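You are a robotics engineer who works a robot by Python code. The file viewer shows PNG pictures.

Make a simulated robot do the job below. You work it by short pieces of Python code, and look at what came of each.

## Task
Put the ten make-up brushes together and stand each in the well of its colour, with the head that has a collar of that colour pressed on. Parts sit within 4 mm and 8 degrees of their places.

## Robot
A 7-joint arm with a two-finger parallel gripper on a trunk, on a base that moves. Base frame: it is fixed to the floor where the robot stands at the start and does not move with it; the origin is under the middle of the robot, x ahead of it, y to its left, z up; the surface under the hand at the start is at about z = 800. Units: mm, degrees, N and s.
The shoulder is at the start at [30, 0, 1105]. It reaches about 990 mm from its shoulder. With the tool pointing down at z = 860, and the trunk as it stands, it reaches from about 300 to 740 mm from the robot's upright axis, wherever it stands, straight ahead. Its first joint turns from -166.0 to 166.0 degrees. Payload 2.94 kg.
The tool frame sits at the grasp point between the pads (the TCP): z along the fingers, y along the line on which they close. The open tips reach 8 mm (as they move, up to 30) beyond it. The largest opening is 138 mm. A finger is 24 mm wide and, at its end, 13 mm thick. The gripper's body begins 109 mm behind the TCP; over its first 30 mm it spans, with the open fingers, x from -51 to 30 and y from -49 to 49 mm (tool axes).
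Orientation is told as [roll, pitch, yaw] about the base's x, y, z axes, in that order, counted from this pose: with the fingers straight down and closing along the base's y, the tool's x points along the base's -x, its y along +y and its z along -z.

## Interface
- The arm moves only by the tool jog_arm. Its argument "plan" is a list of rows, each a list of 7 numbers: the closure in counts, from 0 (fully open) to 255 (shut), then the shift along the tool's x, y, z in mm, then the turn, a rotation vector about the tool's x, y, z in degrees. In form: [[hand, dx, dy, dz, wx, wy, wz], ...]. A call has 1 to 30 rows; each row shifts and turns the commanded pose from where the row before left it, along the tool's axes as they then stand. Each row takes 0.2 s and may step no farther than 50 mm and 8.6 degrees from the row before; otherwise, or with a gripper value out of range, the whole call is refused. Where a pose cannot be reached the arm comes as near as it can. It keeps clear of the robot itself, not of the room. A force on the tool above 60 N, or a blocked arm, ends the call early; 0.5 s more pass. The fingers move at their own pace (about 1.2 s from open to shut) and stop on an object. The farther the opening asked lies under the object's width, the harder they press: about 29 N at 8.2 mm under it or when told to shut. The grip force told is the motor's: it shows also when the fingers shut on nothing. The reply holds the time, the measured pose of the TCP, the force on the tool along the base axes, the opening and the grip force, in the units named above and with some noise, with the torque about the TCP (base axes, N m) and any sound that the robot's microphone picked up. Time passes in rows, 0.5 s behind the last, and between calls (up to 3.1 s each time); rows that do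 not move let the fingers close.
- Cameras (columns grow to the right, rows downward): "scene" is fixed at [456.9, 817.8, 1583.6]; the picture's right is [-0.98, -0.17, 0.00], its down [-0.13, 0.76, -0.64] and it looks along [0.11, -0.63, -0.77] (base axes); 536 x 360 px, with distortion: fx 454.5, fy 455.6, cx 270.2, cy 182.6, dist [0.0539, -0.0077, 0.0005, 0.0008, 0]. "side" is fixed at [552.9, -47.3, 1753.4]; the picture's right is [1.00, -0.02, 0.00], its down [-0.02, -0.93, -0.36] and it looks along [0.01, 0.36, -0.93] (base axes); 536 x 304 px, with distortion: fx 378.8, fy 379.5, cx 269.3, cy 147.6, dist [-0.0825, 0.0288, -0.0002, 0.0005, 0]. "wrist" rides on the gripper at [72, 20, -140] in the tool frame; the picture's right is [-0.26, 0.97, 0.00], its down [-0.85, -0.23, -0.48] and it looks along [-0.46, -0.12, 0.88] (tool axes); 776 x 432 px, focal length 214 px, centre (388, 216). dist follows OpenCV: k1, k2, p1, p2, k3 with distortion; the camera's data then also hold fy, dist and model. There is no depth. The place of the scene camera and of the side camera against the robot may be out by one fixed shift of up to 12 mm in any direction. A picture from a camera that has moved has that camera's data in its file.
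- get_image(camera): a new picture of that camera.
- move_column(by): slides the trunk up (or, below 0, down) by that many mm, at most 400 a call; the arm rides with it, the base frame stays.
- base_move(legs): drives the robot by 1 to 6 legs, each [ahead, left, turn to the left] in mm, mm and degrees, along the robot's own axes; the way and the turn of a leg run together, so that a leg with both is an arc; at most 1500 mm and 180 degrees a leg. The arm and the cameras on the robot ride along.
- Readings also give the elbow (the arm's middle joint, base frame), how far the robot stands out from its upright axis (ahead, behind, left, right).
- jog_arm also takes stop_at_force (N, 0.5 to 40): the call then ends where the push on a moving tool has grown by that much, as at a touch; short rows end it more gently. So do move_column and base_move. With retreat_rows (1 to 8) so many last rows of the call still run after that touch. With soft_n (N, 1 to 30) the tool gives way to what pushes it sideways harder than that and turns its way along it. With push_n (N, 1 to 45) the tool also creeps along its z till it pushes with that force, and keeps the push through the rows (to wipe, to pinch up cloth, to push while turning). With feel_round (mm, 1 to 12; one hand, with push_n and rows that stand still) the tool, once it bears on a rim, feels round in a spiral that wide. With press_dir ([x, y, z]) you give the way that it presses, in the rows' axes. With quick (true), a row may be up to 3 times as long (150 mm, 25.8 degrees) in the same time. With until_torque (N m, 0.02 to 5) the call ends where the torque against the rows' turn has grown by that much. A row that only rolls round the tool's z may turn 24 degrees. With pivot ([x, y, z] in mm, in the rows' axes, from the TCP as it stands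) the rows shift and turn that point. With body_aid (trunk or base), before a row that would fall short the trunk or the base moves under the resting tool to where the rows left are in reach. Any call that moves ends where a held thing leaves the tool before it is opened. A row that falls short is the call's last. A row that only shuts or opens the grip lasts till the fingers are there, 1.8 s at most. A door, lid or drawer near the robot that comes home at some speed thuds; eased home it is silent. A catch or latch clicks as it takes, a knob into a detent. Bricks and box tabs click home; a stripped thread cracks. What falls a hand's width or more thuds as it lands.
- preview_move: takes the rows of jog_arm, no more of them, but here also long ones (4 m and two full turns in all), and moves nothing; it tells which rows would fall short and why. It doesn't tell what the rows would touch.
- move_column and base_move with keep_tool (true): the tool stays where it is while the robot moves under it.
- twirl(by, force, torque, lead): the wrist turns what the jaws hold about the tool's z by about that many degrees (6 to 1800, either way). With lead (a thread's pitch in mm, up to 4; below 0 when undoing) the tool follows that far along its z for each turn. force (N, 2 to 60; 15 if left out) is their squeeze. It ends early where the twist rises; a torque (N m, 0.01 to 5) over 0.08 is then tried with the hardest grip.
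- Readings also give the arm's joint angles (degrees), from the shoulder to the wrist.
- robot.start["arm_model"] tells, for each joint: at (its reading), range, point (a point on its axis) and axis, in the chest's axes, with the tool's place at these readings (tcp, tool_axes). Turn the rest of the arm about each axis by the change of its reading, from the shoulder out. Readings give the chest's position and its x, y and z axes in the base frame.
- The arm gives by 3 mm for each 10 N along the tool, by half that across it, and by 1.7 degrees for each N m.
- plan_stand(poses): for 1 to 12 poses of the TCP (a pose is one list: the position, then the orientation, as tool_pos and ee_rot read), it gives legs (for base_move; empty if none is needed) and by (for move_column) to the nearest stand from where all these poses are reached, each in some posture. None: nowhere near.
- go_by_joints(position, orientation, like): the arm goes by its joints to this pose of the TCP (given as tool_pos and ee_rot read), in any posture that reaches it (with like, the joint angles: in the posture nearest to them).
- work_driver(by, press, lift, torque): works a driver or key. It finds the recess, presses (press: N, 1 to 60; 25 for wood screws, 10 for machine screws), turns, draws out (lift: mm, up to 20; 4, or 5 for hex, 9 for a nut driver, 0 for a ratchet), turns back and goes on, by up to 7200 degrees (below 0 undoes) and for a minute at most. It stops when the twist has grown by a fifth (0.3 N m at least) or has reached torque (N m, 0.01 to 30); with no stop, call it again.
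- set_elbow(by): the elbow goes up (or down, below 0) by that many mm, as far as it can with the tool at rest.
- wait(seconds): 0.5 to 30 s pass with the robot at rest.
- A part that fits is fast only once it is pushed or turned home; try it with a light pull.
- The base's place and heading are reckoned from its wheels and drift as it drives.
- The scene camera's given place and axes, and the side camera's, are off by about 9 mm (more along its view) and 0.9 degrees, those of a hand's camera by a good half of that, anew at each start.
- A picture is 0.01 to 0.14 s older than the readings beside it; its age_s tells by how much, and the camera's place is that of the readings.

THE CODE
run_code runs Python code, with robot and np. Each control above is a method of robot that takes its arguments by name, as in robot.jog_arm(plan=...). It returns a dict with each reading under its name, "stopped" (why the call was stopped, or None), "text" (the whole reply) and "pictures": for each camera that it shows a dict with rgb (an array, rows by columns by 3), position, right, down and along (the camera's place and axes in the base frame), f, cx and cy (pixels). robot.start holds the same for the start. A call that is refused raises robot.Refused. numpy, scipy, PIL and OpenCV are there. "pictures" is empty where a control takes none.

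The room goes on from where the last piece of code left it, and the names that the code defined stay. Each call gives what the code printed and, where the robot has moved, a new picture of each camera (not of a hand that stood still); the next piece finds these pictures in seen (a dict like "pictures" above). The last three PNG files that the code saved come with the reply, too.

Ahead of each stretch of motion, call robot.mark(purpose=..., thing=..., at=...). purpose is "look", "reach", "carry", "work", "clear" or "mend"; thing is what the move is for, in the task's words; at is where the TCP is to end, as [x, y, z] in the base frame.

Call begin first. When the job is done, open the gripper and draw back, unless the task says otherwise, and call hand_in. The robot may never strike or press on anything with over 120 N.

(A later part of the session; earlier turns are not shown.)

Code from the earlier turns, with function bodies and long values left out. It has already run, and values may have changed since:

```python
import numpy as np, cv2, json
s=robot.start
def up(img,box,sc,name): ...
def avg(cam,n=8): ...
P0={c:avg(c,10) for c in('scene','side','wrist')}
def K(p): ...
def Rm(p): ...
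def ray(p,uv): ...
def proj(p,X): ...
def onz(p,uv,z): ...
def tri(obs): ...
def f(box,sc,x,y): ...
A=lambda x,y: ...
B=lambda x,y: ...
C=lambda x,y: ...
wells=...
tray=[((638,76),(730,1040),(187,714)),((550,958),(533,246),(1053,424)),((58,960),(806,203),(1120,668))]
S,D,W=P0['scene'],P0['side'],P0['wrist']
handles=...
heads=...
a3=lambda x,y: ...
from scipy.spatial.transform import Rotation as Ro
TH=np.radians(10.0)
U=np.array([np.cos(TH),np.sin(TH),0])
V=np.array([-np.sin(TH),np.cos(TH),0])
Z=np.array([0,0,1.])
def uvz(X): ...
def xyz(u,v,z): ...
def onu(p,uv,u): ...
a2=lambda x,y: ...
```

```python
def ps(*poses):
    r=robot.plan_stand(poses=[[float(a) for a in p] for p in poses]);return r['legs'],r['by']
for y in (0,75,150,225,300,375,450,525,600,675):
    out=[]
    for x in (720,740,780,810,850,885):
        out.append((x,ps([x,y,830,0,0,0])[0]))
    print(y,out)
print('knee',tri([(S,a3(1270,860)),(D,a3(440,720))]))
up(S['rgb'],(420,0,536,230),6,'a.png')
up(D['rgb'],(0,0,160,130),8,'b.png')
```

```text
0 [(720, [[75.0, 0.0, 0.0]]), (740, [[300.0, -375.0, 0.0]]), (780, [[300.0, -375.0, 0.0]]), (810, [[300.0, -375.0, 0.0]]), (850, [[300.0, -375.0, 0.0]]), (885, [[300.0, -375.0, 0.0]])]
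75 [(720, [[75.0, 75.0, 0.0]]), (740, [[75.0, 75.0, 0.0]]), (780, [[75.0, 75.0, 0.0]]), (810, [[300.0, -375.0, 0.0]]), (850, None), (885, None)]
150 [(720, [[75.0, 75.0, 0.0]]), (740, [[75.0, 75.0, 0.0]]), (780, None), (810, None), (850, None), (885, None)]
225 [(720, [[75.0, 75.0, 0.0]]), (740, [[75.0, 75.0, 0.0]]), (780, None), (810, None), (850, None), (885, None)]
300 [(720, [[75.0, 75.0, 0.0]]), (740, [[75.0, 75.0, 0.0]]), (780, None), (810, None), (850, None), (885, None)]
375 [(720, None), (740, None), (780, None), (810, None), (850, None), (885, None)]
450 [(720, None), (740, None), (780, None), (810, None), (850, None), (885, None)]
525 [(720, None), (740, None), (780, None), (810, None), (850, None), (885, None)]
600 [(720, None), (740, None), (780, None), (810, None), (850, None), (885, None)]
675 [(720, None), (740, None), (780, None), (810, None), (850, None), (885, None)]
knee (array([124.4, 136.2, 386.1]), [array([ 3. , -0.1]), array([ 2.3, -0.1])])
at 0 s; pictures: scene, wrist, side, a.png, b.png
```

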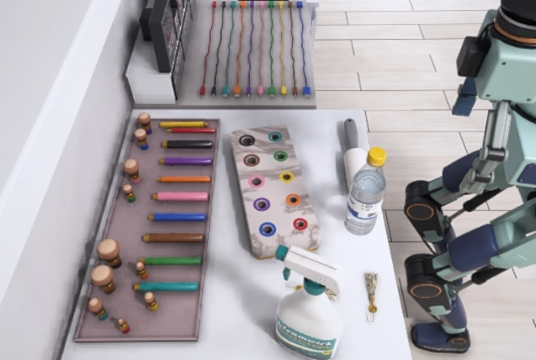

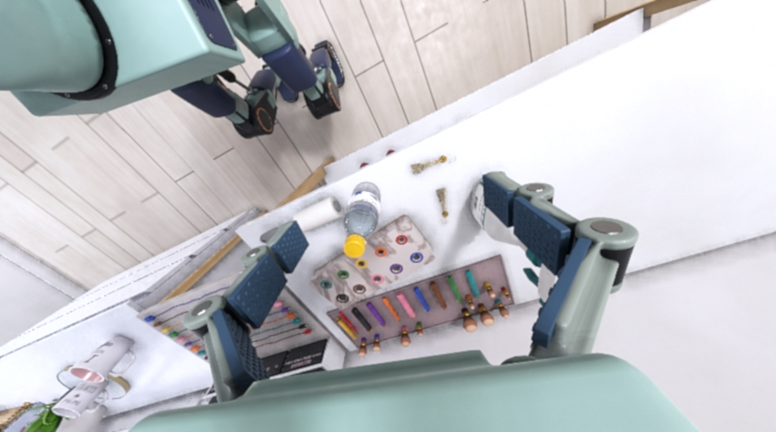

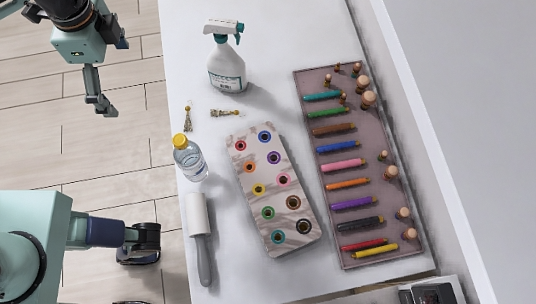

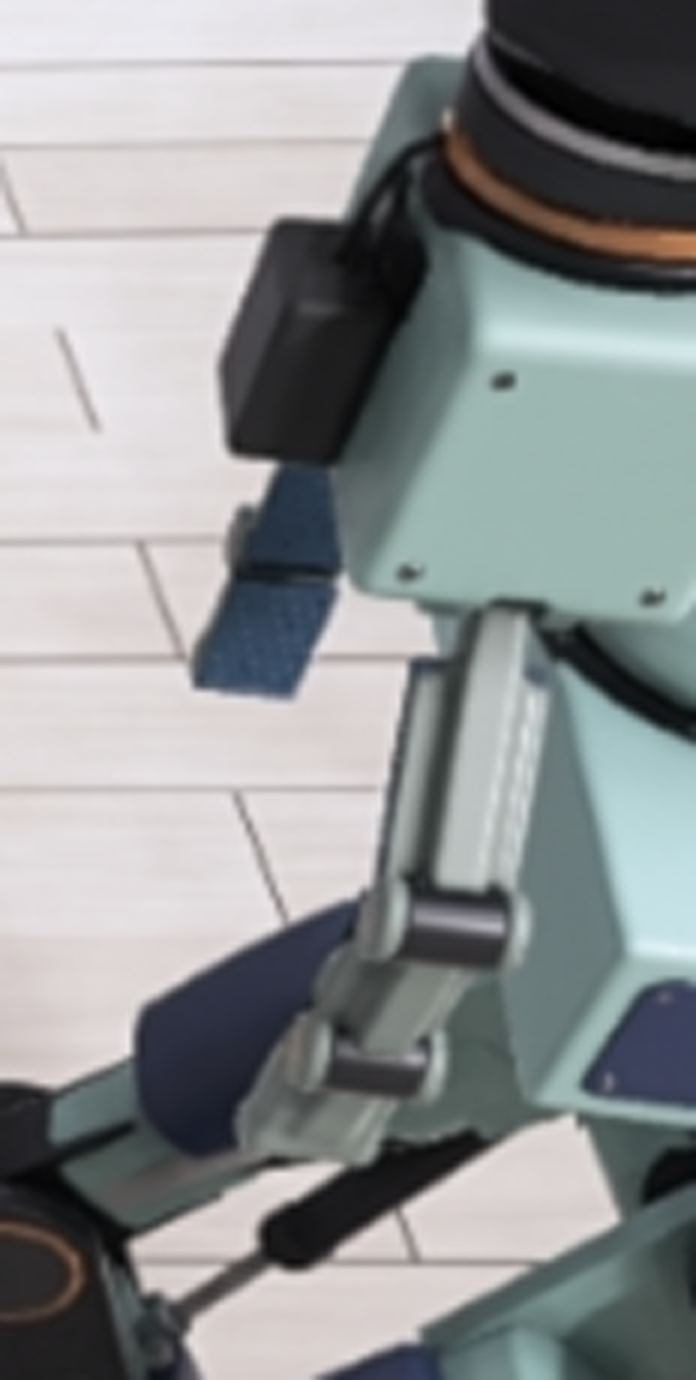

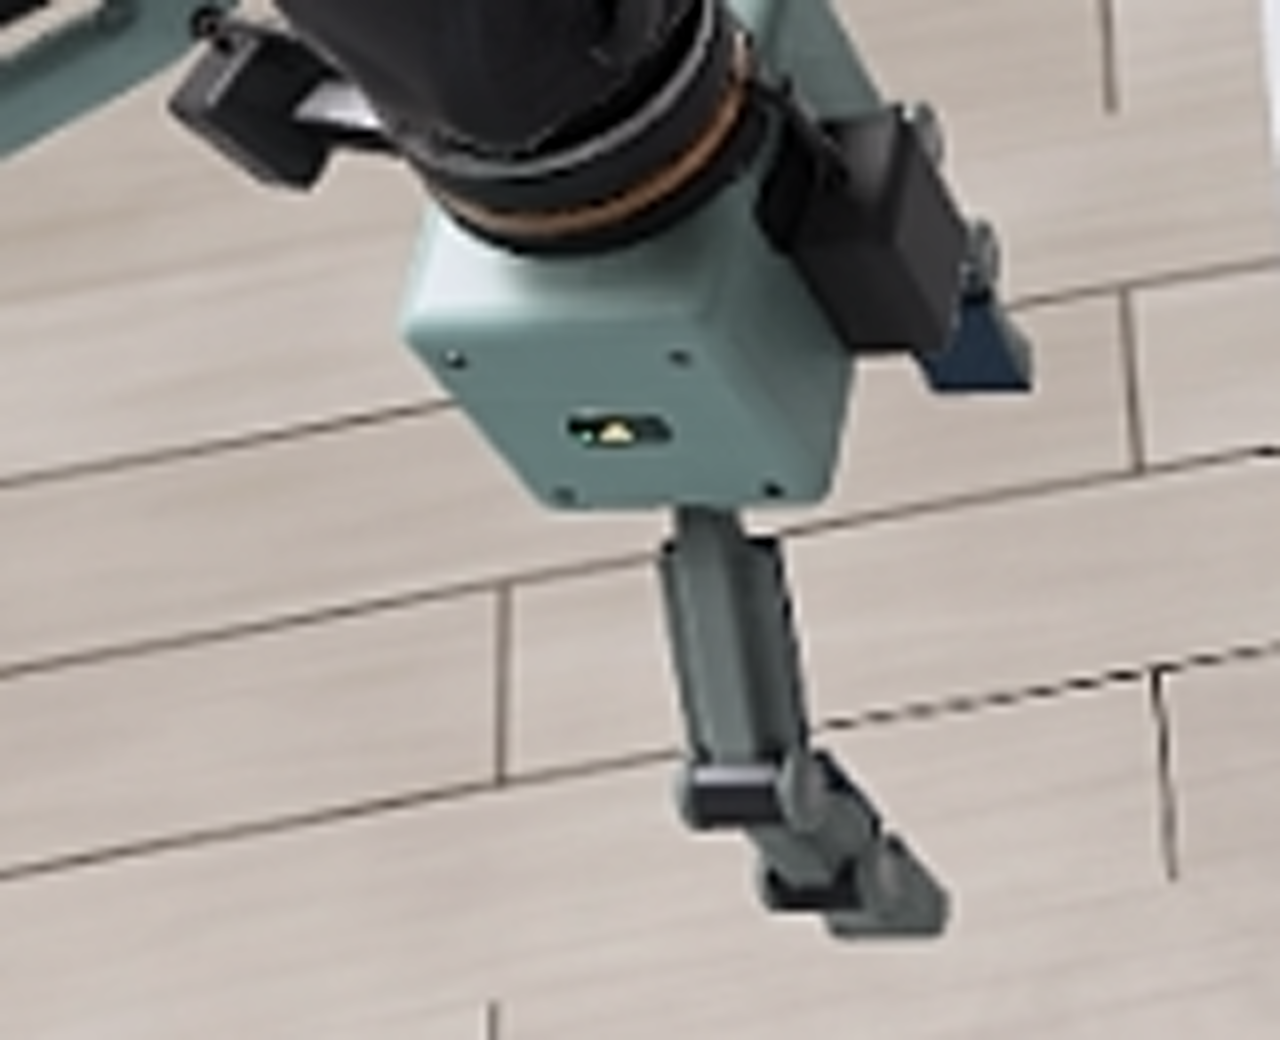

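```python
def enh(img,lo,hi): return np.clip((img.astype(np.float32)-lo)/(hi-lo)*255,0,255).astype(np.uint8)
up(enh(S['f32'],150,250),(0,0,180,360),4,'a.png')
up(enh(D['f32'],130,240),(320,0,536,304),4,'b.png')
up(S['rgb'],(70,105,230,345),6,'c.png')
```

```text
at 0 s; pictures: a.png, b.png, c.png
```

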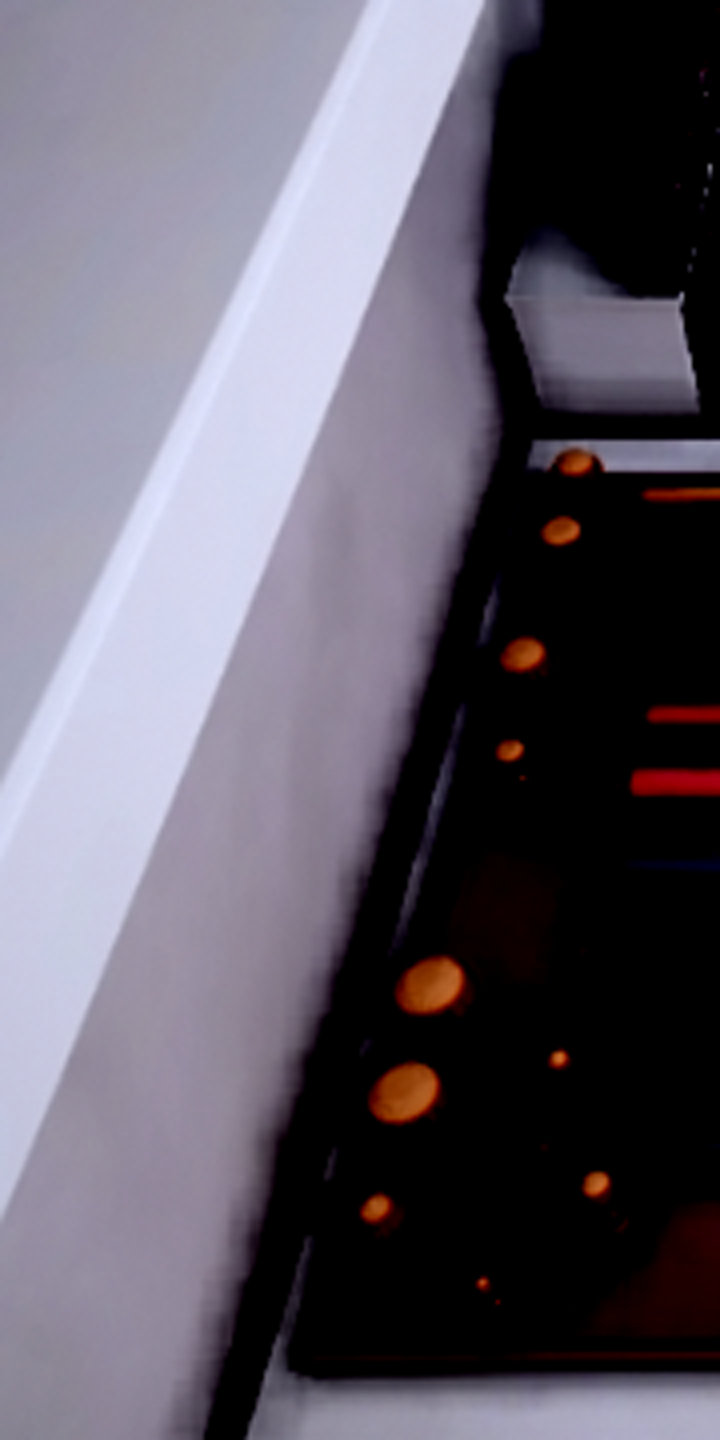

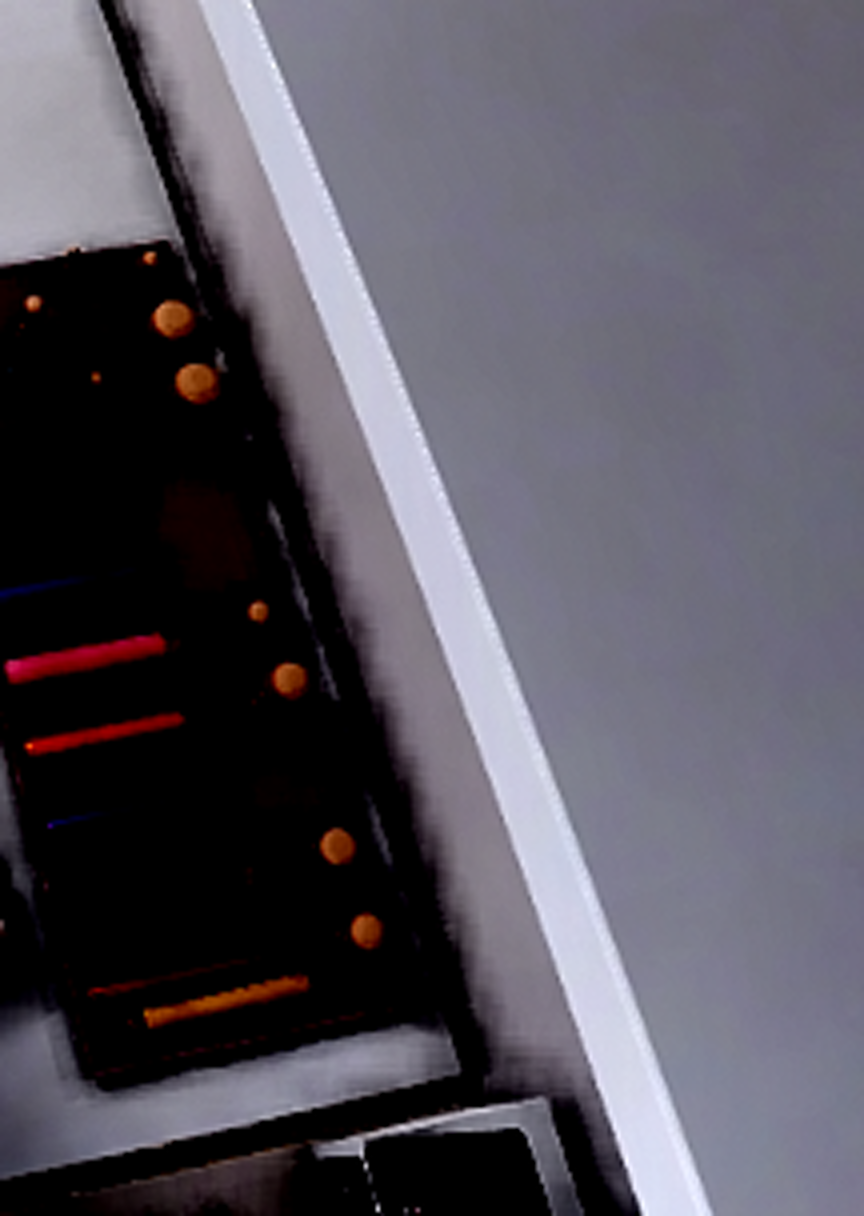

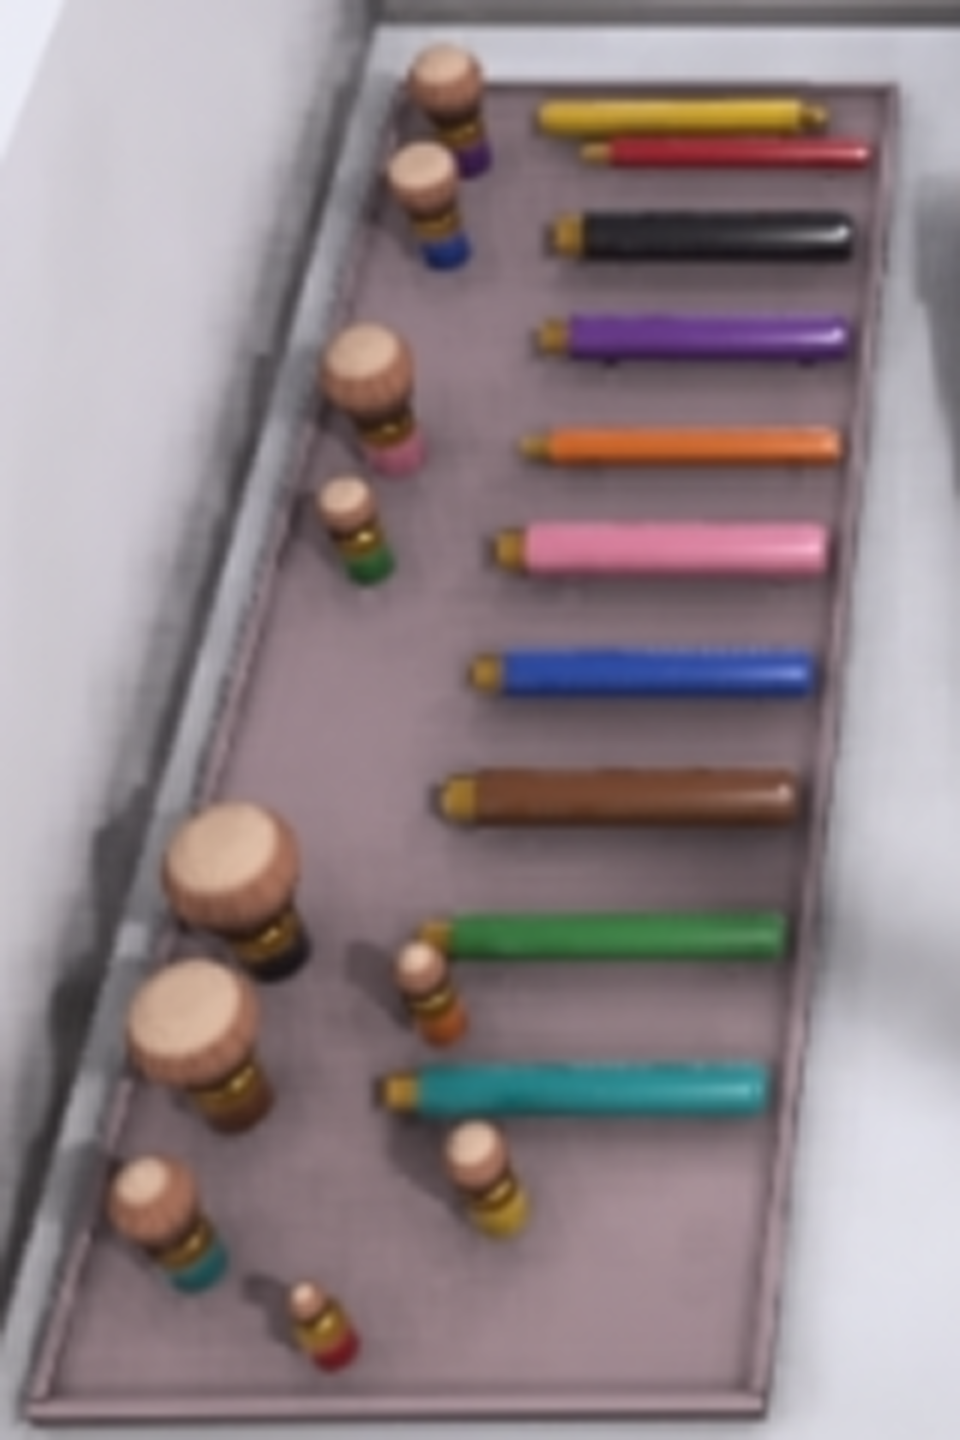

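```python
from scipy.ndimage import gaussian_filter1d, map_coordinates
def edge_pts(p,rows,xfun,w,sign):
    g=p['f32'].mean(2);out=[]
    for r in rows:
        x0=xfun(r);xs=np.arange(x0-w,x0+w,0.1)
        if xs[0]<1: continue
        v=map_coordinates(g,[np.full_like(xs,r),xs],order=3);d=np.gradient(gaussian_filter1d(v,5))*sign
        out.append((xs[np.argmax(d)],r))
    return out
def slope(p,pts):
    o=uvz(np.array(p['position']));k=[];vs=[]
    for uv in pts:
        r=uvz(ray(p,uv));k.append(r[0]/r[2]);vs.append(r[1]/r[2])
    return o,np.array(k),np.array(vs)
E={}
E['low']=(edge_pts(S,range(10,290,10),lambda r:121-121*r/303,4,-1),edge_pts(D,range(10,295,10),lambda r:370+110*r/304,4,1))
E['up']=(edge_pts(S,range(10,180,10),lambda r:91-91*r/195,3,1),edge_pts(D,range(10,295,10),lambda r:382+116*r/304,3,-1))
for n,(a,b) in E.items():
    o1,k1,v1=slope(S,a);o2,k2,v2=slope(D,b)
    print(n,np.round(k1[::4],4).tolist(),np.round(k2[::4],4).tolist())
    m1,m2=np.median(k1),np.median(k2)
    z=(o2[0]-o1[0]+m1*o1[2]-m2*o2[2])/(m1-m2);print(n,o1,o2,m1,m2,'z',z,'u',o1[0]+m1*(z-o1[2]))
    for zz in (950,1000,1100,1200,1300): print(zz,o1[0]+m1*(zz-o1[2]),o2[0]+m2*(zz-o2[2]))
up(enh(W['f32'],150,250),(330,150,776,432),3,'a.png')
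```

```text
low [-0.631, -0.6299, -0.6287, -0.6272, -0.6262, -0.6251, -0.6242] [-0.5123, -0.5121, -0.5119, -0.5123, -0.5135, -0.5131, -0.5134, -0.5136]
low [ 592.   726.  1583.6] [ 536.3 -142.6 1753.4] -0.6266494886427794 -0.5128142752902629 z 1307.8121413118647 u 764.7904626681004
950 989.0132580513584 948.2816366050013
1000 957.6807836192195 922.6409228404882
1100 895.0158347549415 871.3594953114618
1200 832.3508858906636 820.0780677824356
1300 769.6859370263855 768.7966402534094
up [-0.7517, -0.7493, -0.7479, -0.7463, -0.7449] [-0.5559, -0.5565, -0.5571, -0.5563, -0.5573, -0.5576, -0.5578, -0.5581]
up [ 592.   726.  1583.6] [ 536.3 -142.6 1753.4] -0.7478884459964877 -0.5571407782462326 z 1379.5555134027645 u 744.570656042651
950 1065.830261430668 983.8935490798274
1000 1028.4358391308435 956.0365101675158
1100 953.6469945311949 900.3224323428925
1200 878.858149931546 844.6083545182692
1300 804.0693053318973 788.8942766936459
at 0 s; pictures: a.png
```

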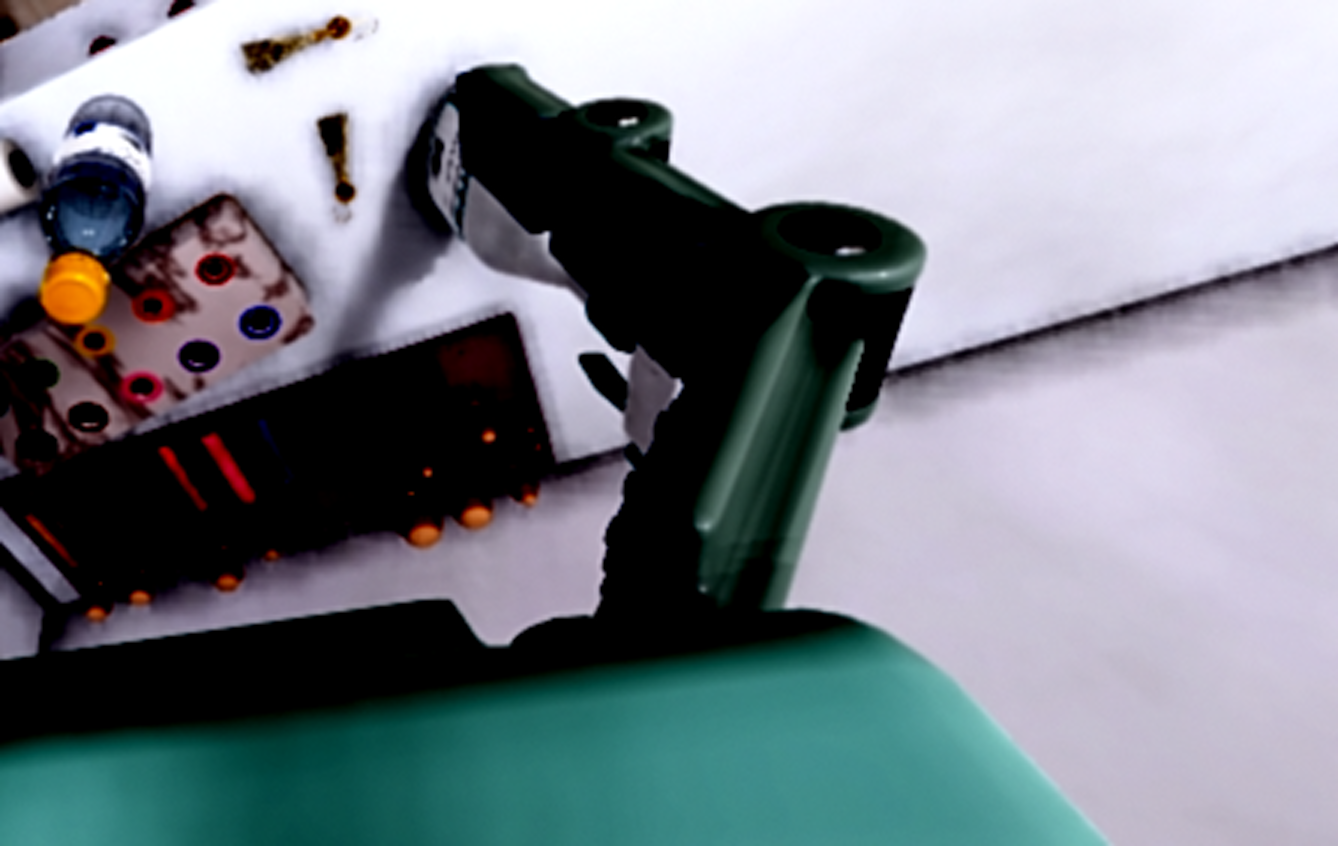

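```python
def T2(a,b):
    X,e=tri([(S,A(*a)),(D,B(*b))]);return uvz(X),e
print('roller handle end',T2((1159,80),(183,1097)))
print('roller near end top',T2((1182,197),(152,895)))
print('roller far end',uvz(onz(D,B(142,735),845)),uvz(onz(W,C(235,175),826)))
print('roller sides',uvz(onz(D,B(108,820),826)),uvz(onz(D,B(190,815),826)))
print('bottle base',uvz(onz(S,A(1197,490),803)),uvz(onz(W,C(385,110),803)), 'w',uvz(onz(S,A(1172,330),960)),uvz(onz(S,A(1302,340),960)))
print('spray',T2((925,597),(305,42)),T2((1108,680),(196,38)),T2((1017,745),(243,110)))
print('spray body',[uvz(onz(D,B(*p),870)) for p in [(187,220),(347,245)]])
print('holder corners',[uvz(onz(D,B(*p),852)) for p in [(257,508),(447,440),(653,905),(447,995)]])
for k,(a,b,c) in wells.items(): print(k,uvz(tri([(P0['scene'],A(*a)),(P0['side'],B(*b)),(P0['wrist'],C(*c))])[0]))
am=s['arm_model'];Q0=np.array(am['at']);PT=np.array(am['point']);AX=np.array(am['axis']);AX=AX/np.linalg.norm(AX,axis=1)[:,None]
LIM=np.array(am['range']);TCP0=np.array(am['tcp']);R0=Ro.from_matrix(np.array(am['tool_axes']).T).as_matrix()
def rot(a,t):
    Kk=np.array([[0,-a[2],a[1]],[a[2],0,-a[0]],[-a[1],a[0],0]]);return np.eye(3)+np.sin(t)*Kk+(1-np.cos(t))*Kk@Kk
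def fkc(q):
    R=np.eye(3);t=np.zeros(3);pts=[];axs=[]
    for i in range(7):
        pts.append(R@PT[i]+t);axs.append(R@AX[i])
        Ri=rot(AX[i],np.radians(q[i]-Q0[i]));t=R@(PT[i]-Ri@PT[i])+t;R=R@Ri
    return R@TCP0+t,R@R0,np.array(pts),np.array(axs)
for q in ([0,0,0,0,0,0,0],[0,90,0,10,0,90,0],[0,60,0,60,0,60,0]):
    p,R,pts,axs=fkc(q);print(q,p,R.T.round(2).tolist(),pts[[3,5]])
```

```text
roller handle end (array([397.4, -97. , 834.2]), [array([ 1.1, -0.1]), array([ 1.2, -0.1])])
roller near end top (array([399. ,  18.1, 852. ]), [array([ 1.5, -0.1]), array([ 1.5, -0.1])])
roller far end [401.2 118.  845. ] [401.  117.5 826. ]
roller sides [370.6  73.9 826. ] [421.1  67.4 826. ]
bottle base [407.4 181.9 803. ] [409.4 188.7 803. ] w [444.7 204.9 960. ] [388.  210.7 960. ]
spray (array([ 568.8,  419.2, 1084.4]), [array([-2.6, -0.2]), array([-1.5,  0.2])]) (array([ 510.9,  443. , 1074.2]), [array([-1.9, -0.1]), array([-1.,  0.])]) (array([ 531.9,  434.9, 1014.6]), [array([ 0.2, -0. ]), array([0.1, 0. ])])
spray body [array([479.7, 464.4, 870. ]), array([584.2, 422.8, 870. ])]
holder corners [array([494.3, 250.9, 852. ]), array([624.1, 274.5, 852. ]), array([684.2, -44. , 852. ]), array([555.3, -70.7, 852. ])]
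black [645.6 -10.9 851.6]
teal [581.2 -23.2 851.1]
brown [633.5  50.4 851.7]
green [569.4  37.3 851.5]
pink [621.6 110.8 852.3]
yellow [557.5  98.3 852.6]
purple [609.6 171.7 853. ]
orange [545.4 159.4 852.4]
blue [597.5 232.1 853.5]
red [533.4 219.6 853.3]
[0, 0, 0, 0, 0, 0, 0] [ 30.1   0.1 982. ] [[1.0, 0.0, -0.0], [-0.0, 1.0, -0.0], [0.0, 0.0, 1.0]] [[ 64.2   0.  360. ]
 [ 30.    0.  710. ]]
[0, 90, 0, 10, 0, 90, 0] [ 693.4    0.1 -329.2] [[-0.98, 0.0, 0.17], [0.0, 1.0, -0.0], [-0.17, -0.0, -0.98]] [[390.    0.1 -34.2]
 [740.6   0.  -61.3]]
[0, 60, 0, 60, 0, 60, 0] [ 679.1    0.  -267. ] [[-1.0, 0.0, 0.0], [0.0, 1.0, -0.0], [-0.0, -0.0, -1.0]] [[358.9   0.1 150.4]
 [679.1  -0.    5. ]]
at 0 s; pictures: none, as the robot has not moved
```

```python
print(fkc(np.zeros(7))[3].round(2).tolist())
d2r=np.radians;r2d=np.degrees
def Rz(a): c,s_=np.cos(a),np.sin(a);return np.array([[c,-s_,0],[s_,c,0],[0,0,1]])
def Ry(a): c,s_=np.cos(a),np.sin(a);return np.array([[c,0,s_],[0,1,0],[-s_,0,c]])
L1=np.array([34.2,0,360.]);L2=np.array([-34.2,0,350.]);LT=272.
class Stand:
    def __init__(s,pos,head,z=1105.):  # chest xy (base frame), heading deg
        s.R=Rz(d2r(head));s.c=np.array([pos[0],pos[1],z]);s.sh=s.c+s.R@np.array([30.,0,0])
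def fk(st,q):
    a=d2r(q);R3=st.R@Rz(-a[0])@Ry(a[1])@Rz(a[2]);e=st.sh+R3@L1;R4=R3@Ry(a[3]);w=e+R4@L2
    R5=R4@Rz(a[4]);R=R5@Ry(a[5])@Rz(a[6]);return w+LT*R[:,2],R,e,w,R3,R4,R5
st0=Stand([0.5,-1],0)
print(fk(st0,Q0)[:3])
qq=np.linspace(11.2,150,3000);dd=np.array([np.linalg.norm(L1+Ry(d2r(a))@L2) for a in qq]);print(dd.max())
def zyz(R):
    b=np.arccos(np.clip(R[2,2],-1,1));a=np.arctan2(R[1,2],R[0,2]);c=np.arctan2(R[2,1],-R[2,0])
    w=lambda x:(x+np.pi)%(2*np.pi)-np.pi
    return [(a,b,c),(w(a+np.pi),-b,w(c+np.pi))]
def ik(st,p,R,psi,lim=True):
    w=p-LT*R[:,2];d=w-st.sh;L=np.linalg.norm(d)
    if L>dd[0] or L<dd[-1]: return []
    q4=np.interp(-L,-dd,qq);n=d/L
    up_=Z-n*(Z@n);up_/=np.linalg.norm(up_);e=np.cos(d2r(psi))*up_+np.sin(d2r(psi))*np.cross(up_,n) # psi>0: elbow to the left
    d0=L1+Ry(d2r(q4))@L2;n0=d0/L;y0=np.array([0,1.,0]);e0=np.cross(n0,y0)
    R3=np.array([n,e,np.cross(n,e)]).T@np.array([n0,e0,np.cross(n0,e0)])
    out=[]
    for a,b,c in zyz(st.R.T@R3):
        for a5,a6,a7 in zyz((R3@Ry(d2r(q4))).T@R):
            q=np.array([-r2d(a),r2d(b),r2d(c),q4,r2d(a5),r2d(a6),r2d(a7)])
            if not lim or (np.all(q>=LIM[:,0]) and np.all(q<=LIM[:,1])): out.append(q)
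    return out
for psi in (-10,0,10): print(psi,ik(st0,fk(st0,Q0)[0],fk(st0,Q0)[1],psi))
def RB(phi,beta,opt='B'):
    a=TH+d2r(phi);b=d2r(beta);fw=np.array([np.cos(a),np.sin(a),0]);z=np.sin(b)*fw-np.cos(b)*Z;x=np.cos(b)*fw+np.sin(b)*Z
    if opt=='A':x=-x
    return np.array([x,np.cross(z,x),z]).T
RD=np.diag([-1.,1,-1])
def R2rpy(R): return Ro.from_matrix(R@RD.T).as_euler('xyz',degrees=True)
def rpy2R(e): return Ro.from_euler('xyz',e,degrees=True).as_matrix()@RD
print(R2rpy(RB(0,40,'A')),R2rpy(RB(0,0,'B')))
HV=dict(yellow=-100,red=-79,black=-27,purple=26,orange=78,pink=128,blue=181,brown=231,green=283,teal=337)
for sv in (20,130,250):
  st=Stand(xyz(92,sv,0),10)
  for k,v in HV.items():
    res=[]
    for psi in range(-90,91,15):
        for q in ik(st,xyz(805,v,820),RB(0,0),psi):
            if q[1]>0: res.append((psi,np.round(q).astype(int).tolist()))
    print(sv,k,len(res),res[:1],res[-1:])
```

```text
[[0.0, 0.0, -1.0], [-0.0, 1.0, 0.0], [0.0, -0.0, 1.0], [0.0, 1.0, -0.0], [-0.0, 0.0, 1.0], [0.0, 1.0, -0.0], [0.0, 0.0, 1.0]]
(array([ 273.5,  334.3, 1133.3]), array([[-1., -0.,  0.],
       [-0.,  1., -0.],
       [-0., -0., -1.]]), array([  77. ,   47.9, 1460.3]))
713.2867918339983
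-10 [array([-0.8,  9.4, 59.5, 99.4, -8.3, 76. , 62. ])]
0 [array([-54.1,   5.2,  -0. ,  99.4,  -0. ,  75.4,  54.1])]
10 [array([-107.3,    9.4,  -59.5,   99.4,    8.3,   76. ,   46.1]), array([ 72.7,  -9.4, 120.5,  99.4,   8.3,  76. ,  46.1])]
[ -0. -40.  10.] [   0.    0. -170.]
20 yellow 19 [(-90, [29, 91, 90, 38, -90, 89, -171])] [(90, [-9, 91, -90, 38, -90, -89, -29])]
20 red 22 [(-90, [28, 91, 90, 40, -90, 89, -168])] [(90, [-12, 91, -90, 40, -90, -89, -29])]
20 black 22 [(-90, [25, 91, 90, 44, -90, 89, -162])] [(90, [-18, 91, -90, 44, -90, -89, -26])]
20 purple 22 [(-90, [21, 91, 90, 44, -90, 89, -157])] [(90, [-22, 91, -90, 44, -90, -89, -22])]
20 orange 22 [(-90, [16, 91, 90, 43, -90, 89, -153])] [(90, [-26, 91, -90, 43, -90, -89, -17])]
20 pink 22 [(-90, [10, 91, 90, 39, -90, 89, -151])] [(90, [-28, 91, -90, 39, -90, -89, -11])]
20 blue 18 [(-90, [2, 91, 90, 32, -90, 89, -151])] [(90, [-29, 91, -90, 32, -90, -89, -3])]
20 brown 0 [] []
20 green 0 [] []
20 teal 0 [] []
130 yellow 0 [] []
130 red 0 [] []
130 black 18 [(-90, [29, 91, 90, 32, 90, -89, 3])] [(90, [-3, 91, -90, 32, -90, -89, -29])]
130 purple 22 [(-90, [28, 91, 90, 40, -90, 89, -169])] [(90, [-11, 91, -90, 40, -90, -89, -29])]
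130 orange 22 [(-90, [26, 91, 90, 43, -90, 89, -162])] [(90, [-17, 91, -90, 43, -90, -89, -26])]
130 pink 22 [(-90, [22, 91, 90, 44, -90, 89, -158])] [(90, [-22, 91, -90, 44, -90, -89, -23])]
130 blue 22 [(-90, [17, 91, 90, 43, -90, 89, -154])] [(90, [-26, 91, -90, 43, -90, -89, -18])]
130 brown 22 [(-90, [11, 91, 90, 40, -90, 89, -151])] [(90, [-28, 91, -90, 40, -90, -89, -12])]
130 green 18 [(-90, [4, 91, 90, 33, -90, 89, -151])] [(90, [-29, 91, -90, 33, -90, -89, -4])]
130 teal 0 [] []
250 yellow 0 [] []
250 red 0 [] []
250 black 0 [] []
250 purple 0 [] []
250 orange 18 [(-90, [28, 91, 90, 29, 90, -89, 1])] [(90, [0, 91, -90, 29, -90, -89, -29])]
250 pink 19 [(-90, [29, 91, 90, 38, -90, 89, -171])] [(90, [-8, 91, -90, 38, -90, -89, -29])]
250 blue 22 [(-90, [27, 91, 90, 42, -90, 89, -164])] [(90, [-15, 91, -90, 42, -90, -89, -27])]
250 brown 22 [(-90, [23, 91, 90, 44, -90, 89, -159])] [(90, [-20, 91, -90, 44, -90, -89, -24])]
250 green 23 [(-90, [19, 91, 90, 44, -90, 89, -155])] [(90, [-24, 91, -90, 44, -90, -89, -20])]
250 teal 21 [(-90, [13, 91, 90, 41, -90, 89, -152])] [(90, [-28, 91, -90, 41, -90, -89, -14])]
at 0 s; pictures: none, as the robot has not moved
```

```python
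WL={k:uvz(tri([(P0['scene'],A(*a)),(P0['side'],B(*b)),(P0['wrist'],C(*c))])[0]) for k,(a,b,c) in wells.items()}
MU=np.array([U,V,Z])
def sd_box(P,c,h,ang=0):
    Q=(P-np.array(c))@Rz(d2r(ang));d=np.abs(Q)-np.array(h);return np.linalg.norm(np.maximum(d,0),axis=1)+np.minimum(d.max(1),0)
def sd_cyl(P,c,r,z1):
    d=np.stack([np.linalg.norm(P[:,:2]-np.array(c),axis=1)-r,P[:,2]-z1],1);return np.linalg.norm(np.maximum(d,0),axis=1)+np.minimum(d.max(1),0)
def obst(P,standing={}):
    o={'table':sd_box(P,(650,600,700),(294,770,103)),'wall':944-P[:,0],'cab':sd_box(P,(900,300,1600),(170,1500,350)),
       'holder':sd_box(P,(589.5,103,826),(67,163,27),11.2),'bottle':np.minimum(sd_cyl(P,(409.5,189),32,985),sd_cyl(P,(409.5,189),17,1026)),
       'spray':np.minimum(sd_box(P,(532,440,880),(56,38,90),-22),sd_box(P,(540,430,940),(50,18,145),-22)),
       'roller':np.minimum(sd_box(P,(398,68,826),(25,52,26)),sd_box(P,(397,-42,818),(14,62,17)))}
    for k,(c,r,z1) in standing.items(): o['s_'+k]=sd_cyl(P,c,r,z1)
    return o
def boxpts(x,y,z,n=(2,3,3)):
    return [(a,b,c,0.) for a in np.linspace(*x,n[0]) for b in np.linspace(*y,n[1]) for c in np.linspace(*z,n[2])]
TOOLS=np.array(boxpts((-30,30),(-49,49),(-180,-109),(3,7,4))+boxpts((-51,-31),(-18,18),(-172,-118))+[(76,20,-150,22)]+[(0,0,z,37) for z in(-190,-215)]+[(0,0,-245,42)]+[(0,sg*y,z,r) for sg in(-1,1) for y,z,r in((22,-30,16),(32,-55,18),(34,-80,17),(34,-100,17))])
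def spheres(st,q):
    p,R,e,w,R3,R4,R5=fk(st,q)
    P=[p+TOOLS[:,:3]@R.T];r=[TOOLS[:,3]];nm=['tool']*len(TOOLS)
    P.append(np.array([w+R5[:,1]*t for t in(-15,15)]));r.append([48,48]);nm+=['wrist']*2
    P.append(np.array([w-R4[:,2]*t for t in np.linspace(50,330,8)]));r.append([50]*8);nm+=['fore']*8
    P.append(np.array([e]));r.append([68]);nm+=['elbow']
    P.append(np.array([st.sh+R3[:,2]*t for t in np.linspace(100,340,7)]));r.append([58]*7);nm+=['upper']*7
    return np.vstack(P),np.concatenate(r),nm
def clear(st,q,standing={},skip=()):
    P,r,nm=spheres(st,q);o=obst(P@MU.T,standing)
    Pc=(P-st.c)@st.R; m=np.array([n in('tool','wrist','fore') for n in nm])
    o['chest']=np.where(m,np.minimum(sd_box(Pc,(0,0,-330),(115,140,170)),sd_cyl(Pc,(30,0),75,70)),999)
    best=(1e9,)
    for k,d in o.items():
        if k in skip: continue
        d=d-r;i=np.argmin(d)
        if d[i]<best[0]: best=(round(d[i],1),k,nm[i])
    return best
order=['blue','red','purple','orange','pink','yellow','brown','black','green','teal']
stg={}
for k in order:
    print(k,[(phi,clear(Stand(xyz(92,20,0),10,1150),(ik(Stand(xyz(92,20,0),10,1150),xyz(*WL[k][:2],905),RB(phi,90),-20,False))[0],stg)) for phi in (0,11,25,35,45,55,65,75)])
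    stg[k]=(WL[k][:2],9,926)
```

```text
blue [(0, (np.float64(-25.8), 'bottle', 'tool')), (11, (np.float64(-61.9), 'bottle', 'tool')), (25, (np.float64(-28.6), 'bottle', 'tool')), (35, (np.float64(-8.5), 'bottle', 'tool')), (45, (np.float64(-0.9), 'roller', 'wrist')), (55, (np.float64(1.0), 'holder', 'tool')), (65, (np.float64(1.0), 'holder', 'tool')), (75, (np.float64(1.0), 'holder', 'tool'))]
red [(0, (np.float64(-25.8), 'bottle', 'tool')), (11, (np.float64(-26.0), 'bottle', 'tool')), (25, (np.float64(-22.2), 'bottle', 'tool')), (35, (np.float64(-26.5), 'bottle', 'tool')), (45, (np.float64(-15.7), 'bottle', 'tool')), (55, (np.float64(1.1), 'bottle', 'tool')), (65, (np.float64(14.5), 'roller', 'tool')), (75, (np.float64(1.7), 'holder', 'tool'))]
purple [(0, (np.float64(-49.0), 'bottle', 'tool')), (11, (np.float64(-17.5), 'bottle', 'tool')), (25, (np.float64(-1.1), 'roller', 'wrist')), (35, (np.float64(-0.0), 'roller', 'wrist')), (45, (np.float64(1.0), 'holder', 'tool')), (55, (np.float64(1.0), 'holder', 'tool')), (65, (np.float64(1.0), 'holder', 'tool')), (75, (np.float64(1.0), 'holder', 'tool'))]
orange [(0, (np.float64(-27.5), 'bottle', 'tool')), (11, (np.float64(-24.3), 'bottle', 'tool')), (25, (np.float64(2.0), 'roller', 'tool')), (35, (np.float64(2.0), 'roller', 'tool')), (45, (np.float64(2.0), 'roller', 'tool')), (55, (np.float64(9.2), 'roller', 'tool')), (65, (np.float64(20.5), 'holder', 'tool')), (75, (np.float64(1.6), 'holder', 'tool'))]
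pink [(0, (np.float64(-10.9), 's_orange', 'tool')), (11, (np.float64(2.2), 'roller', 'wrist')), (25, (np.float64(8.6), 'roller', 'wrist')), (35, (np.float64(1.2), 'holder', 'tool')), (45, (np.float64(1.0), 'holder', 'tool')), (55, (np.float64(1.0), 'holder', 'tool')), (65, (np.float64(1.0), 'holder', 'tool')), (75, (np.float64(1.0), 'holder', 'tool'))]
yellow [(0, (np.float64(2.0), 'roller', 'tool')), (11, (np.float64(2.0), 'roller', 'tool')), (25, (np.float64(2.0), 'roller', 'tool')), (35, (np.float64(2.6), 'roller', 'tool')), (45, (np.float64(16.8), 'roller', 'wrist')), (55, (np.float64(24.2), 'holder', 'tool')), (65, (np.float64(20.5), 'holder', 'tool')), (75, (np.float64(1.6), 'holder', 'tool'))]
brown [(0, (np.float64(-11.5), 's_yellow', 'tool')), (11, (np.float64(4.3), 's_yellow', 'tool')), (25, (np.float64(10.4), 'holder', 'tool')), (35, (np.float64(1.3), 'holder', 'tool')), (45, (np.float64(1.0), 'holder', 'tool')), (55, (np.float64(1.0), 'holder', 'tool')), (65, (np.float64(1.0), 'holder', 'tool')), (75, (np.float64(1.0), 'holder', 'tool'))]
black [(0, (np.float64(11.9), 'roller', 'wrist')), (11, (np.float64(15.9), 'roller', 'wrist')), (25, (np.float64(11.7), 'holder', 'tool')), (35, (np.float64(10.8), 'holder', 'tool')), (45, (np.float64(13.2), 'holder', 'tool')), (55, (np.float64(24.8), 'holder', 'tool')), (65, (np.float64(29.1), 'holder', 'tool')), (75, (np.float64(34.0), 'holder', 'tool'))]
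green [(0, (np.float64(2.0), 'roller', 'tool')), (11, (np.float64(2.0), 'roller', 'tool')), (25, (np.float64(19.0), 'roller', 'tool')), (35, (np.float64(20.3), 'roller', 'tool')), (45, (np.float64(30.6), 'roller', 'tool')), (55, (np.float64(25.7), 'holder', 'tool')), (65, (np.float64(21.0), 'holder', 'tool')), (75, (np.float64(11.5), 'holder', 'tool'))]
teal [(0, (np.float64(17.6), 's_green', 'tool')), (11, (np.float64(19.0), 'roller', 'tool')), (25, (np.float64(20.1), 'roller', 'tool')), (35, (np.float64(27.0), 'roller', 'tool')), (45, (np.float64(36.0), 'holder', 'tool')), (55, (np.float64(36.0), 'holder', 'tool')), (65, (np.float64(36.0), 'holder', 'tool')), (75, (np.float64(36.0), 'holder', 'tool'))]
at 0 s; pictures: none, as the robot has not moved
```

```python
def held_clear(st,q,held,standing):
    p,R=fk(st,q)[:2];P=(p+held[:,:3]@R.T)@MU.T;o=obst(P,standing)
    return min((round(float((d-held[:,3]).min()),1),k) for k,d in o.items())
def pathclear(st,qa,qb,standing,held=None,n=15):
    out=[];hs=[]
    for t in np.linspace(0,1,n):
        q=qa+(qb-qa)*t;out.append(clear(st,q,standing)+(round(t,2),))
        if held is not None: hs.append(held_clear(st,q,held,standing)+(round(t,2),))
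    return min(out),(min(hs) if hs else None)
HELD=np.array([(x,0,0,9) for x in np.linspace(-83,20,6)])
PHI=dict(black=30,blue=52,red=62,purple=40,orange=55,pink=28,yellow=45,brown=27,green=45,teal=45)
for zc in (1105,1160):
  stg={}
  for k in ['black','blue','red','purple','orange','pink']:
    st=Stand(xyz(95,50,0),10,zc)
    G=[(psi,q) for psi in range(-90,91,15) for q in ik(st,xyz(812,HV[k],870),RB(0,0),psi) if q[1]>0 and abs(q[6])<165 and clear(st,q,stg)[0]>15]
    Pp=[(psi,q) for psi in range(-90,91,15) for q in ik(st,xyz(*WL[k][:2],1000),RB(PHI[k],90),psi) if q[1]>-20 and abs(q[6])<165 and abs(q[5])<108 and clear(st,q,stg)[0]>5]
    c=sorted([(np.abs(a[1]-b[1]).max()+0.3*np.abs(a[1]-b[1]).sum(),a,b) for a in G for b in Pp],key=lambda x:x[0])
    print(zc,k,len(G),len(Pp))
    for sc,a,b in c[:3]: print('   ',round(sc),a[0],a[1].round(),b[0],b[1].round(),pathclear(st,a[1],b[1],stg,HELD))
    stg[k]=(WL[k][:2],9,926)
```

```text
1105 black 15 10
    191 -75 [ 25.  82.  77.  39. 105. -88.  13.] -90 [ 99.  97.  75. 130.  97.   7. -22.] ((np.float64(-5.2), 'table', 'tool', np.float64(0.43)), (-66.1, 'table', np.float64(0.5)))
    195 -60 [ 23.  78.  62.  39. 119. -83.  11.] -90 [ 99.  97.  75. 130.  97.   7. -22.] ((np.float64(-42.8), 'table', 'tool', np.float64(0.43)), (-95.4, 'table', np.float64(0.57)))
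    200 -90 [ 26.  87.  91.  39.  91. -93.  13.] -90 [ 99.  97.  75. 130.  97.   7. -22.] ((np.float64(33.8), 'holder', 'tool', np.float64(0.71)), (-31.9, 'table', np.float64(0.5)))
1105 blue 16 12
    218 -60 [  3.  79.  62.  33. 120. -85.  25.] -75 [ 69.  84.  67. 137. 118.  26. -39.] ((np.float64(-14.7), 'table', 'tool', np.float64(0.43)), (-71.8, 'table', np.float64(0.5)))
    223 -45 [  1.  76.  47.  33. 134. -81.  23.] -75 [ 69.  84.  67. 137. 118.  26. -39.] ((np.float64(-54.1), 'table', 'tool', np.float64(0.43)), (-106.2, 'table', np.float64(0.5)))
    227 -75 [  5.  83.  76.  33. 105. -89.  27.] -75 [ 69.  84.  67. 137. 118.  26. -39.] ((np.float64(26.8), 'table', 'tool', np.float64(0.43)), (-35.6, 'table', np.float64(0.5)))
1105 red 16 9
    203 -75 [ 27.  83.  76.  33. 105. -89.   6.] -75 [ 78.  84.  66. 140.  77.  20.  -3.] ((np.float64(-8.6), 's_black', 'tool', np.float64(0.64)), (-49.1, 'table', np.float64(0.57)))
    204 -60 [ 25.  79.  62.  33. 120. -85.   4.] -75 [ 78.  84.  66. 140.  77.  20.  -3.] ((np.float64(-27.3), 's_black', 'tool', np.float64(0.64)), (-87.3, 'table', np.float64(0.5)))
    209 -90 [ 27.  87.  91.  33.  91. -93.   6.] -75 [ 78.  84.  66. 140.  77.  20.  -3.] ((np.float64(0.3), 's_black', 'tool', np.float64(0.71)), (-14.5, 'holder', np.float64(0.86)))
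1105 purple 17 13
    222 -45 [ 17.  73.  48.  41. 134. -78.  13.] -75 [ 76.  84.  65. 141. 131.  33. -52.] ((np.float64(-44.5), 'table', 'tool', np.float64(0.43)), (-99.0, 'table', np.float64(0.5)))
    224 -60 [ 20.  77.  63.  41. 119. -83.  16.] -75 [ 76.  84.  65. 141. 131.  33. -52.] ((np.float64(-6.5), 'table', 'tool', np.float64(0.43)), (-65.1, 'table', np.float64(0.5)))
    226 -30 [ 13.  69.  32.  41. 149. -75.   9.] -90 [ 81.  97.  71. 141. 146.  23. -75.] ((np.float64(-109.7), 'table', 'tool', np.float64(0.43)), (-111.9, 'table', np.float64(0.5)))
1105 orange 17 9
    207 -60 [ 16.  77.  63.  41. 119. -83.  21.] -75 [ 88.  84.  66. 140.  72.  20.   3.] ((np.float64(-19.9), 'table', 'tool', np.float64(0.5)), (-82.4, 'table', np.float64(0.5)))
    210 -75 [ 17.  82.  77.  41. 105. -88.  23.] -75 [ 88.  84.  66. 140.  72.  20.   3.] ((np.float64(-7.3), 's_black', 'tool', np.float64(0.71)), (-47.7, 'table', np.float64(0.5)))
    212 -45 [ 13.  73.  48.  41. 134. -78.  17.] -75 [ 88.  84.  66. 140.  72.  20.   3.] ((np.float64(-58.8), 'table', 'tool', np.float64(0.5)), (-110.4, 'table', np.float64(0.57)))
1105 pink 15 13
    244 -45 [  7.  74.  47.  39. 134. -79.  21.] -75 [ 80.  84.  64. 144. 139.  41. -60.] ((np.float64(-45.0), 'table', 'tool', np.float64(0.43)), (-98.0, 'table', np.float64(0.5)))
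    245 -45 [  7.  74.  47.  39. 134. -79.  21.] -60 [ 74.  72.  58. 144. 133.  51. -45.] ((np.float64(-13.1), 'table', 'tool', np.float64(0.43)), (-72.0, 'table', np.float64(0.5)))
    246 -30 [  4.  70.  32.  39. 149. -76.  16.] -90 [ 86.  97.  70. 144. 150.  33. -79.] ((np.float64(-114.4), 'table', 'tool', np.float64(0.43)), (-111.8, 'table', np.float64(0.29)))
1160 black 17 9
    191 -60 [ 23.  82.  61.  39. 118. -79.  11.] -90 [ 99. 101.  68. 126.  78.  11. -11.] ((np.float64(-44.7), 'table', 'tool', np.float64(0.5)), (-89.2, 'table', np.float64(0.64)))
    192 -75 [ 25.  86.  75.  39. 104. -84.  13.] -90 [ 99. 101.  68. 126.  78.  11. -11.] ((np.float64(-8.4), 'table', 'tool', np.float64(0.43)), (-69.7, 'table', np.float64(0.57)))
    197 -90 [ 26.  91.  90.  39.  89. -89.  14.] -90 [ 99. 101.  68. 126.  78.  11. -11.] ((np.float64(26.9), 'holder', 'tool', np.float64(0.71)), (-38.0, 'table', np.float64(0.5)))
1160 blue 16 13
    209 -60 [  4.  83.  61.  33. 119. -80.  26.] -90 [ 74. 101.  65. 133. 116.  16. -50.] ((np.float64(-54.7), 'table', 'tool', np.float64(0.43)), (-105.6, 'table', np.float64(0.5)))
    215 -60 [  4.  83.  61.  33. 119. -80.  26.] -75 [ 67.  89.  59. 133. 108.  29. -37.] ((np.float64(-21.1), 'table', 'tool', np.float64(0.43)), (-79.6, 'table', np.float64(0.5)))
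    215 -75 [  5.  87.  75.  33. 104. -84.  27.] -90 [ 74. 101.  65. 133. 116.  16. -50.] ((np.float64(-16.3), 'table', 'tool', np.float64(0.43)), (-73.2, 'table', np.float64(0.5)))
1160 red 16 9
    199 -60 [ 25.  83.  61.  34. 119. -80.   4.] -75 [ 76.  89.  58. 136.  72.  23.  -5.] ((np.float64(-33.1), 'table', 'tool', np.float64(0.5)), (-94.2, 'table', np.float64(0.57)))
    203 -75 [ 27.  87.  75.  34. 104. -84.   6.] -75 [ 76.  89.  58. 136.  72.  23.  -5.] ((np.float64(-17.5), 's_black', 'tool', np.float64(0.64)), (-59.6, 'table', np.float64(0.57)))
    205 -45 [ 23.  80.  46.  34. 133. -77.   2.] -75 [ 76.  89.  58. 136.  72.  23.  -5.] ((np.float64(-69.8), 'table', 'tool', np.float64(0.5)), (-108.7, 'table', np.float64(0.57)))
1160 purple 19 14
    211 -45 [ 17.  77.  46.  42. 133. -74.  13.] -90 [ 81. 101.  62. 137. 129.  24. -65.] ((np.float64(-78.9), 'table', 'tool', np.float64(0.43)), (-111.5, 'table', np.float64(0.36)))
    213 -60 [ 20.  81.  61.  42. 118. -78.  17.] -90 [ 81. 101.  62. 137. 129.  24. -65.] ((np.float64(-42.8), 'table', 'tool', np.float64(0.43)), (-96.5, 'table', np.float64(0.5)))
    216 -60 [ 20.  81.  61.  42. 118. -78.  17.] -75 [ 74.  89.  57. 137. 120.  35. -49.] ((np.float64(-15.2), 'table', 'tool', np.float64(0.43)), (-75.0, 'table', np.float64(0.5)))
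1160 orange 19 9
    205 -60 [ 16.  81.  61.  42. 118. -78.  21.] -75 [ 86.  89.  58. 136.  66.  22.  -0.] ((np.float64(-27.2), 'table', 'tool', np.float64(0.5)), (-88.6, 'table', np.float64(0.5)))
    207 -75 [ 18.  86.  75.  42. 104. -83.  23.] -90 [ 92. 101.  63. 136.  30.  12.  32.] ((np.float64(-17.8), 's_black', 'tool', np.float64(0.79)), (-81.6, 'table', np.float64(0.5)))
    207 -75 [  18.   86.   75.   42.  -76.   83. -157.] -90 [  92.  101.   63.  136. -150.  -12. -148.] ((np.float64(-17.8), 's_black', 'tool', np.float64(0.79)), (-81.6, 'table', np.float64(0.5)))
1160 pink 17 13
    233 -45 [  7.  78.  46.  39. 133. -75.  21.] -90 [ 86. 101.  61. 140. 135.  33. -72.] ((np.float64(-81.9), 'table', 'tool', np.float64(0.43)), (-110.1, 'table', np.float64(0.43)))
    236 -45 [  7.  78.  46.  39. 133. -75.  21.] -75 [ 78.  89.  56. 140. 128.  43. -57.] ((np.float64(-52.5), 'table', 'tool', np.float64(0.43)), (-107.3, 'table', np.float64(0.5)))
    237 -30 [  3.  75.  31.  39. 148. -71.  17.] -90 [ 86. 101.  61. 140. 135.  33. -72.] ((np.float64(-118.6), 'table', 'tool', np.float64(0.43)), (-111.6, 'table', np.float64(0.29)))
at 0 s; pictures: none, as the robot has not moved
```

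```python
CAMT=np.array([72,20,-140.])
def toolcam(p,tp,R):
    q=dict(p);q['position']=R.T@(np.array(p['position'])-tp)
    for k in('right','down','along'): q[k]=R.T@np.array(p[k])
    return q
Wt=toolcam(W,np.array(s['tool_pos']),rpy2R(s['ee_rot']));print(Wt['position'],Wt['right']*100,Wt['down']*100,Wt['along']*100)
up(W['rgb'],(460,150,660,370),6,'a.png');up(W['rgb'],(170,200,330,410),6,'b.png')
def rows_to(p0,R0_,p1,R1,hand,n=None,step=45,ang=8):
    rv=Ro.from_matrix(R0_.T@R1).as_rotvec()
    if n is None: n=int(max(1,np.ceil(np.linalg.norm(p1-p0)/step),np.ceil(r2d(np.linalg.norm(rv))/ang)))
    return [(p0+(p1-p0)*i/n,R0_@Ro.from_rotvec(rv*i/n).as_matrix(),hand) for i in range(1,n+1)]
def mkplan(p,R,way):
    out=[]
    for p1,R1,h in way:
        out.append([int(round(h))]+[float(a) for a in R.T@(p1-p)]+[float(a) for a in Ro.from_matrix(R.T@R1).as_rotvec(degrees=True)]);p,R=p1,R1
    return out
p0=np.array(s['tool_pos']);Rr=rpy2R(s['ee_rot'])
for x in (725,735,740,745,750):
    way=[(np.array([500,100,1000.]),Rr,0),(np.array([x,0,840.]),Rr,0)]
    print(x,robot.preview_move(plan=mkplan(p0,Rr,way))['text'])
```

```text
[  72.3   18.7 -138.2] [-26.4  96.5  -0.1] [-84.7 -23.2 -47.8] [-46.1 -12.5  87.9]
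725 every row is in reach
735 every row is in reach
740 every row is in reach
745 every row is in reach
750 would fall short: row 2 (row 2: the arm is stretched; short by 4.0 mm and 0.0 degrees; no clear posture reaches the last pose from here; it does with the base 100.0 mm ahead and 0.0 to the left; it does with the tool turned by [0.0, -15.0, 0.0] degrees about the base axes; with body_aid the robot looks for a place from which the rows are in reach)
at 0 s; pictures: scene, wrist, side, a.png, b.png
```

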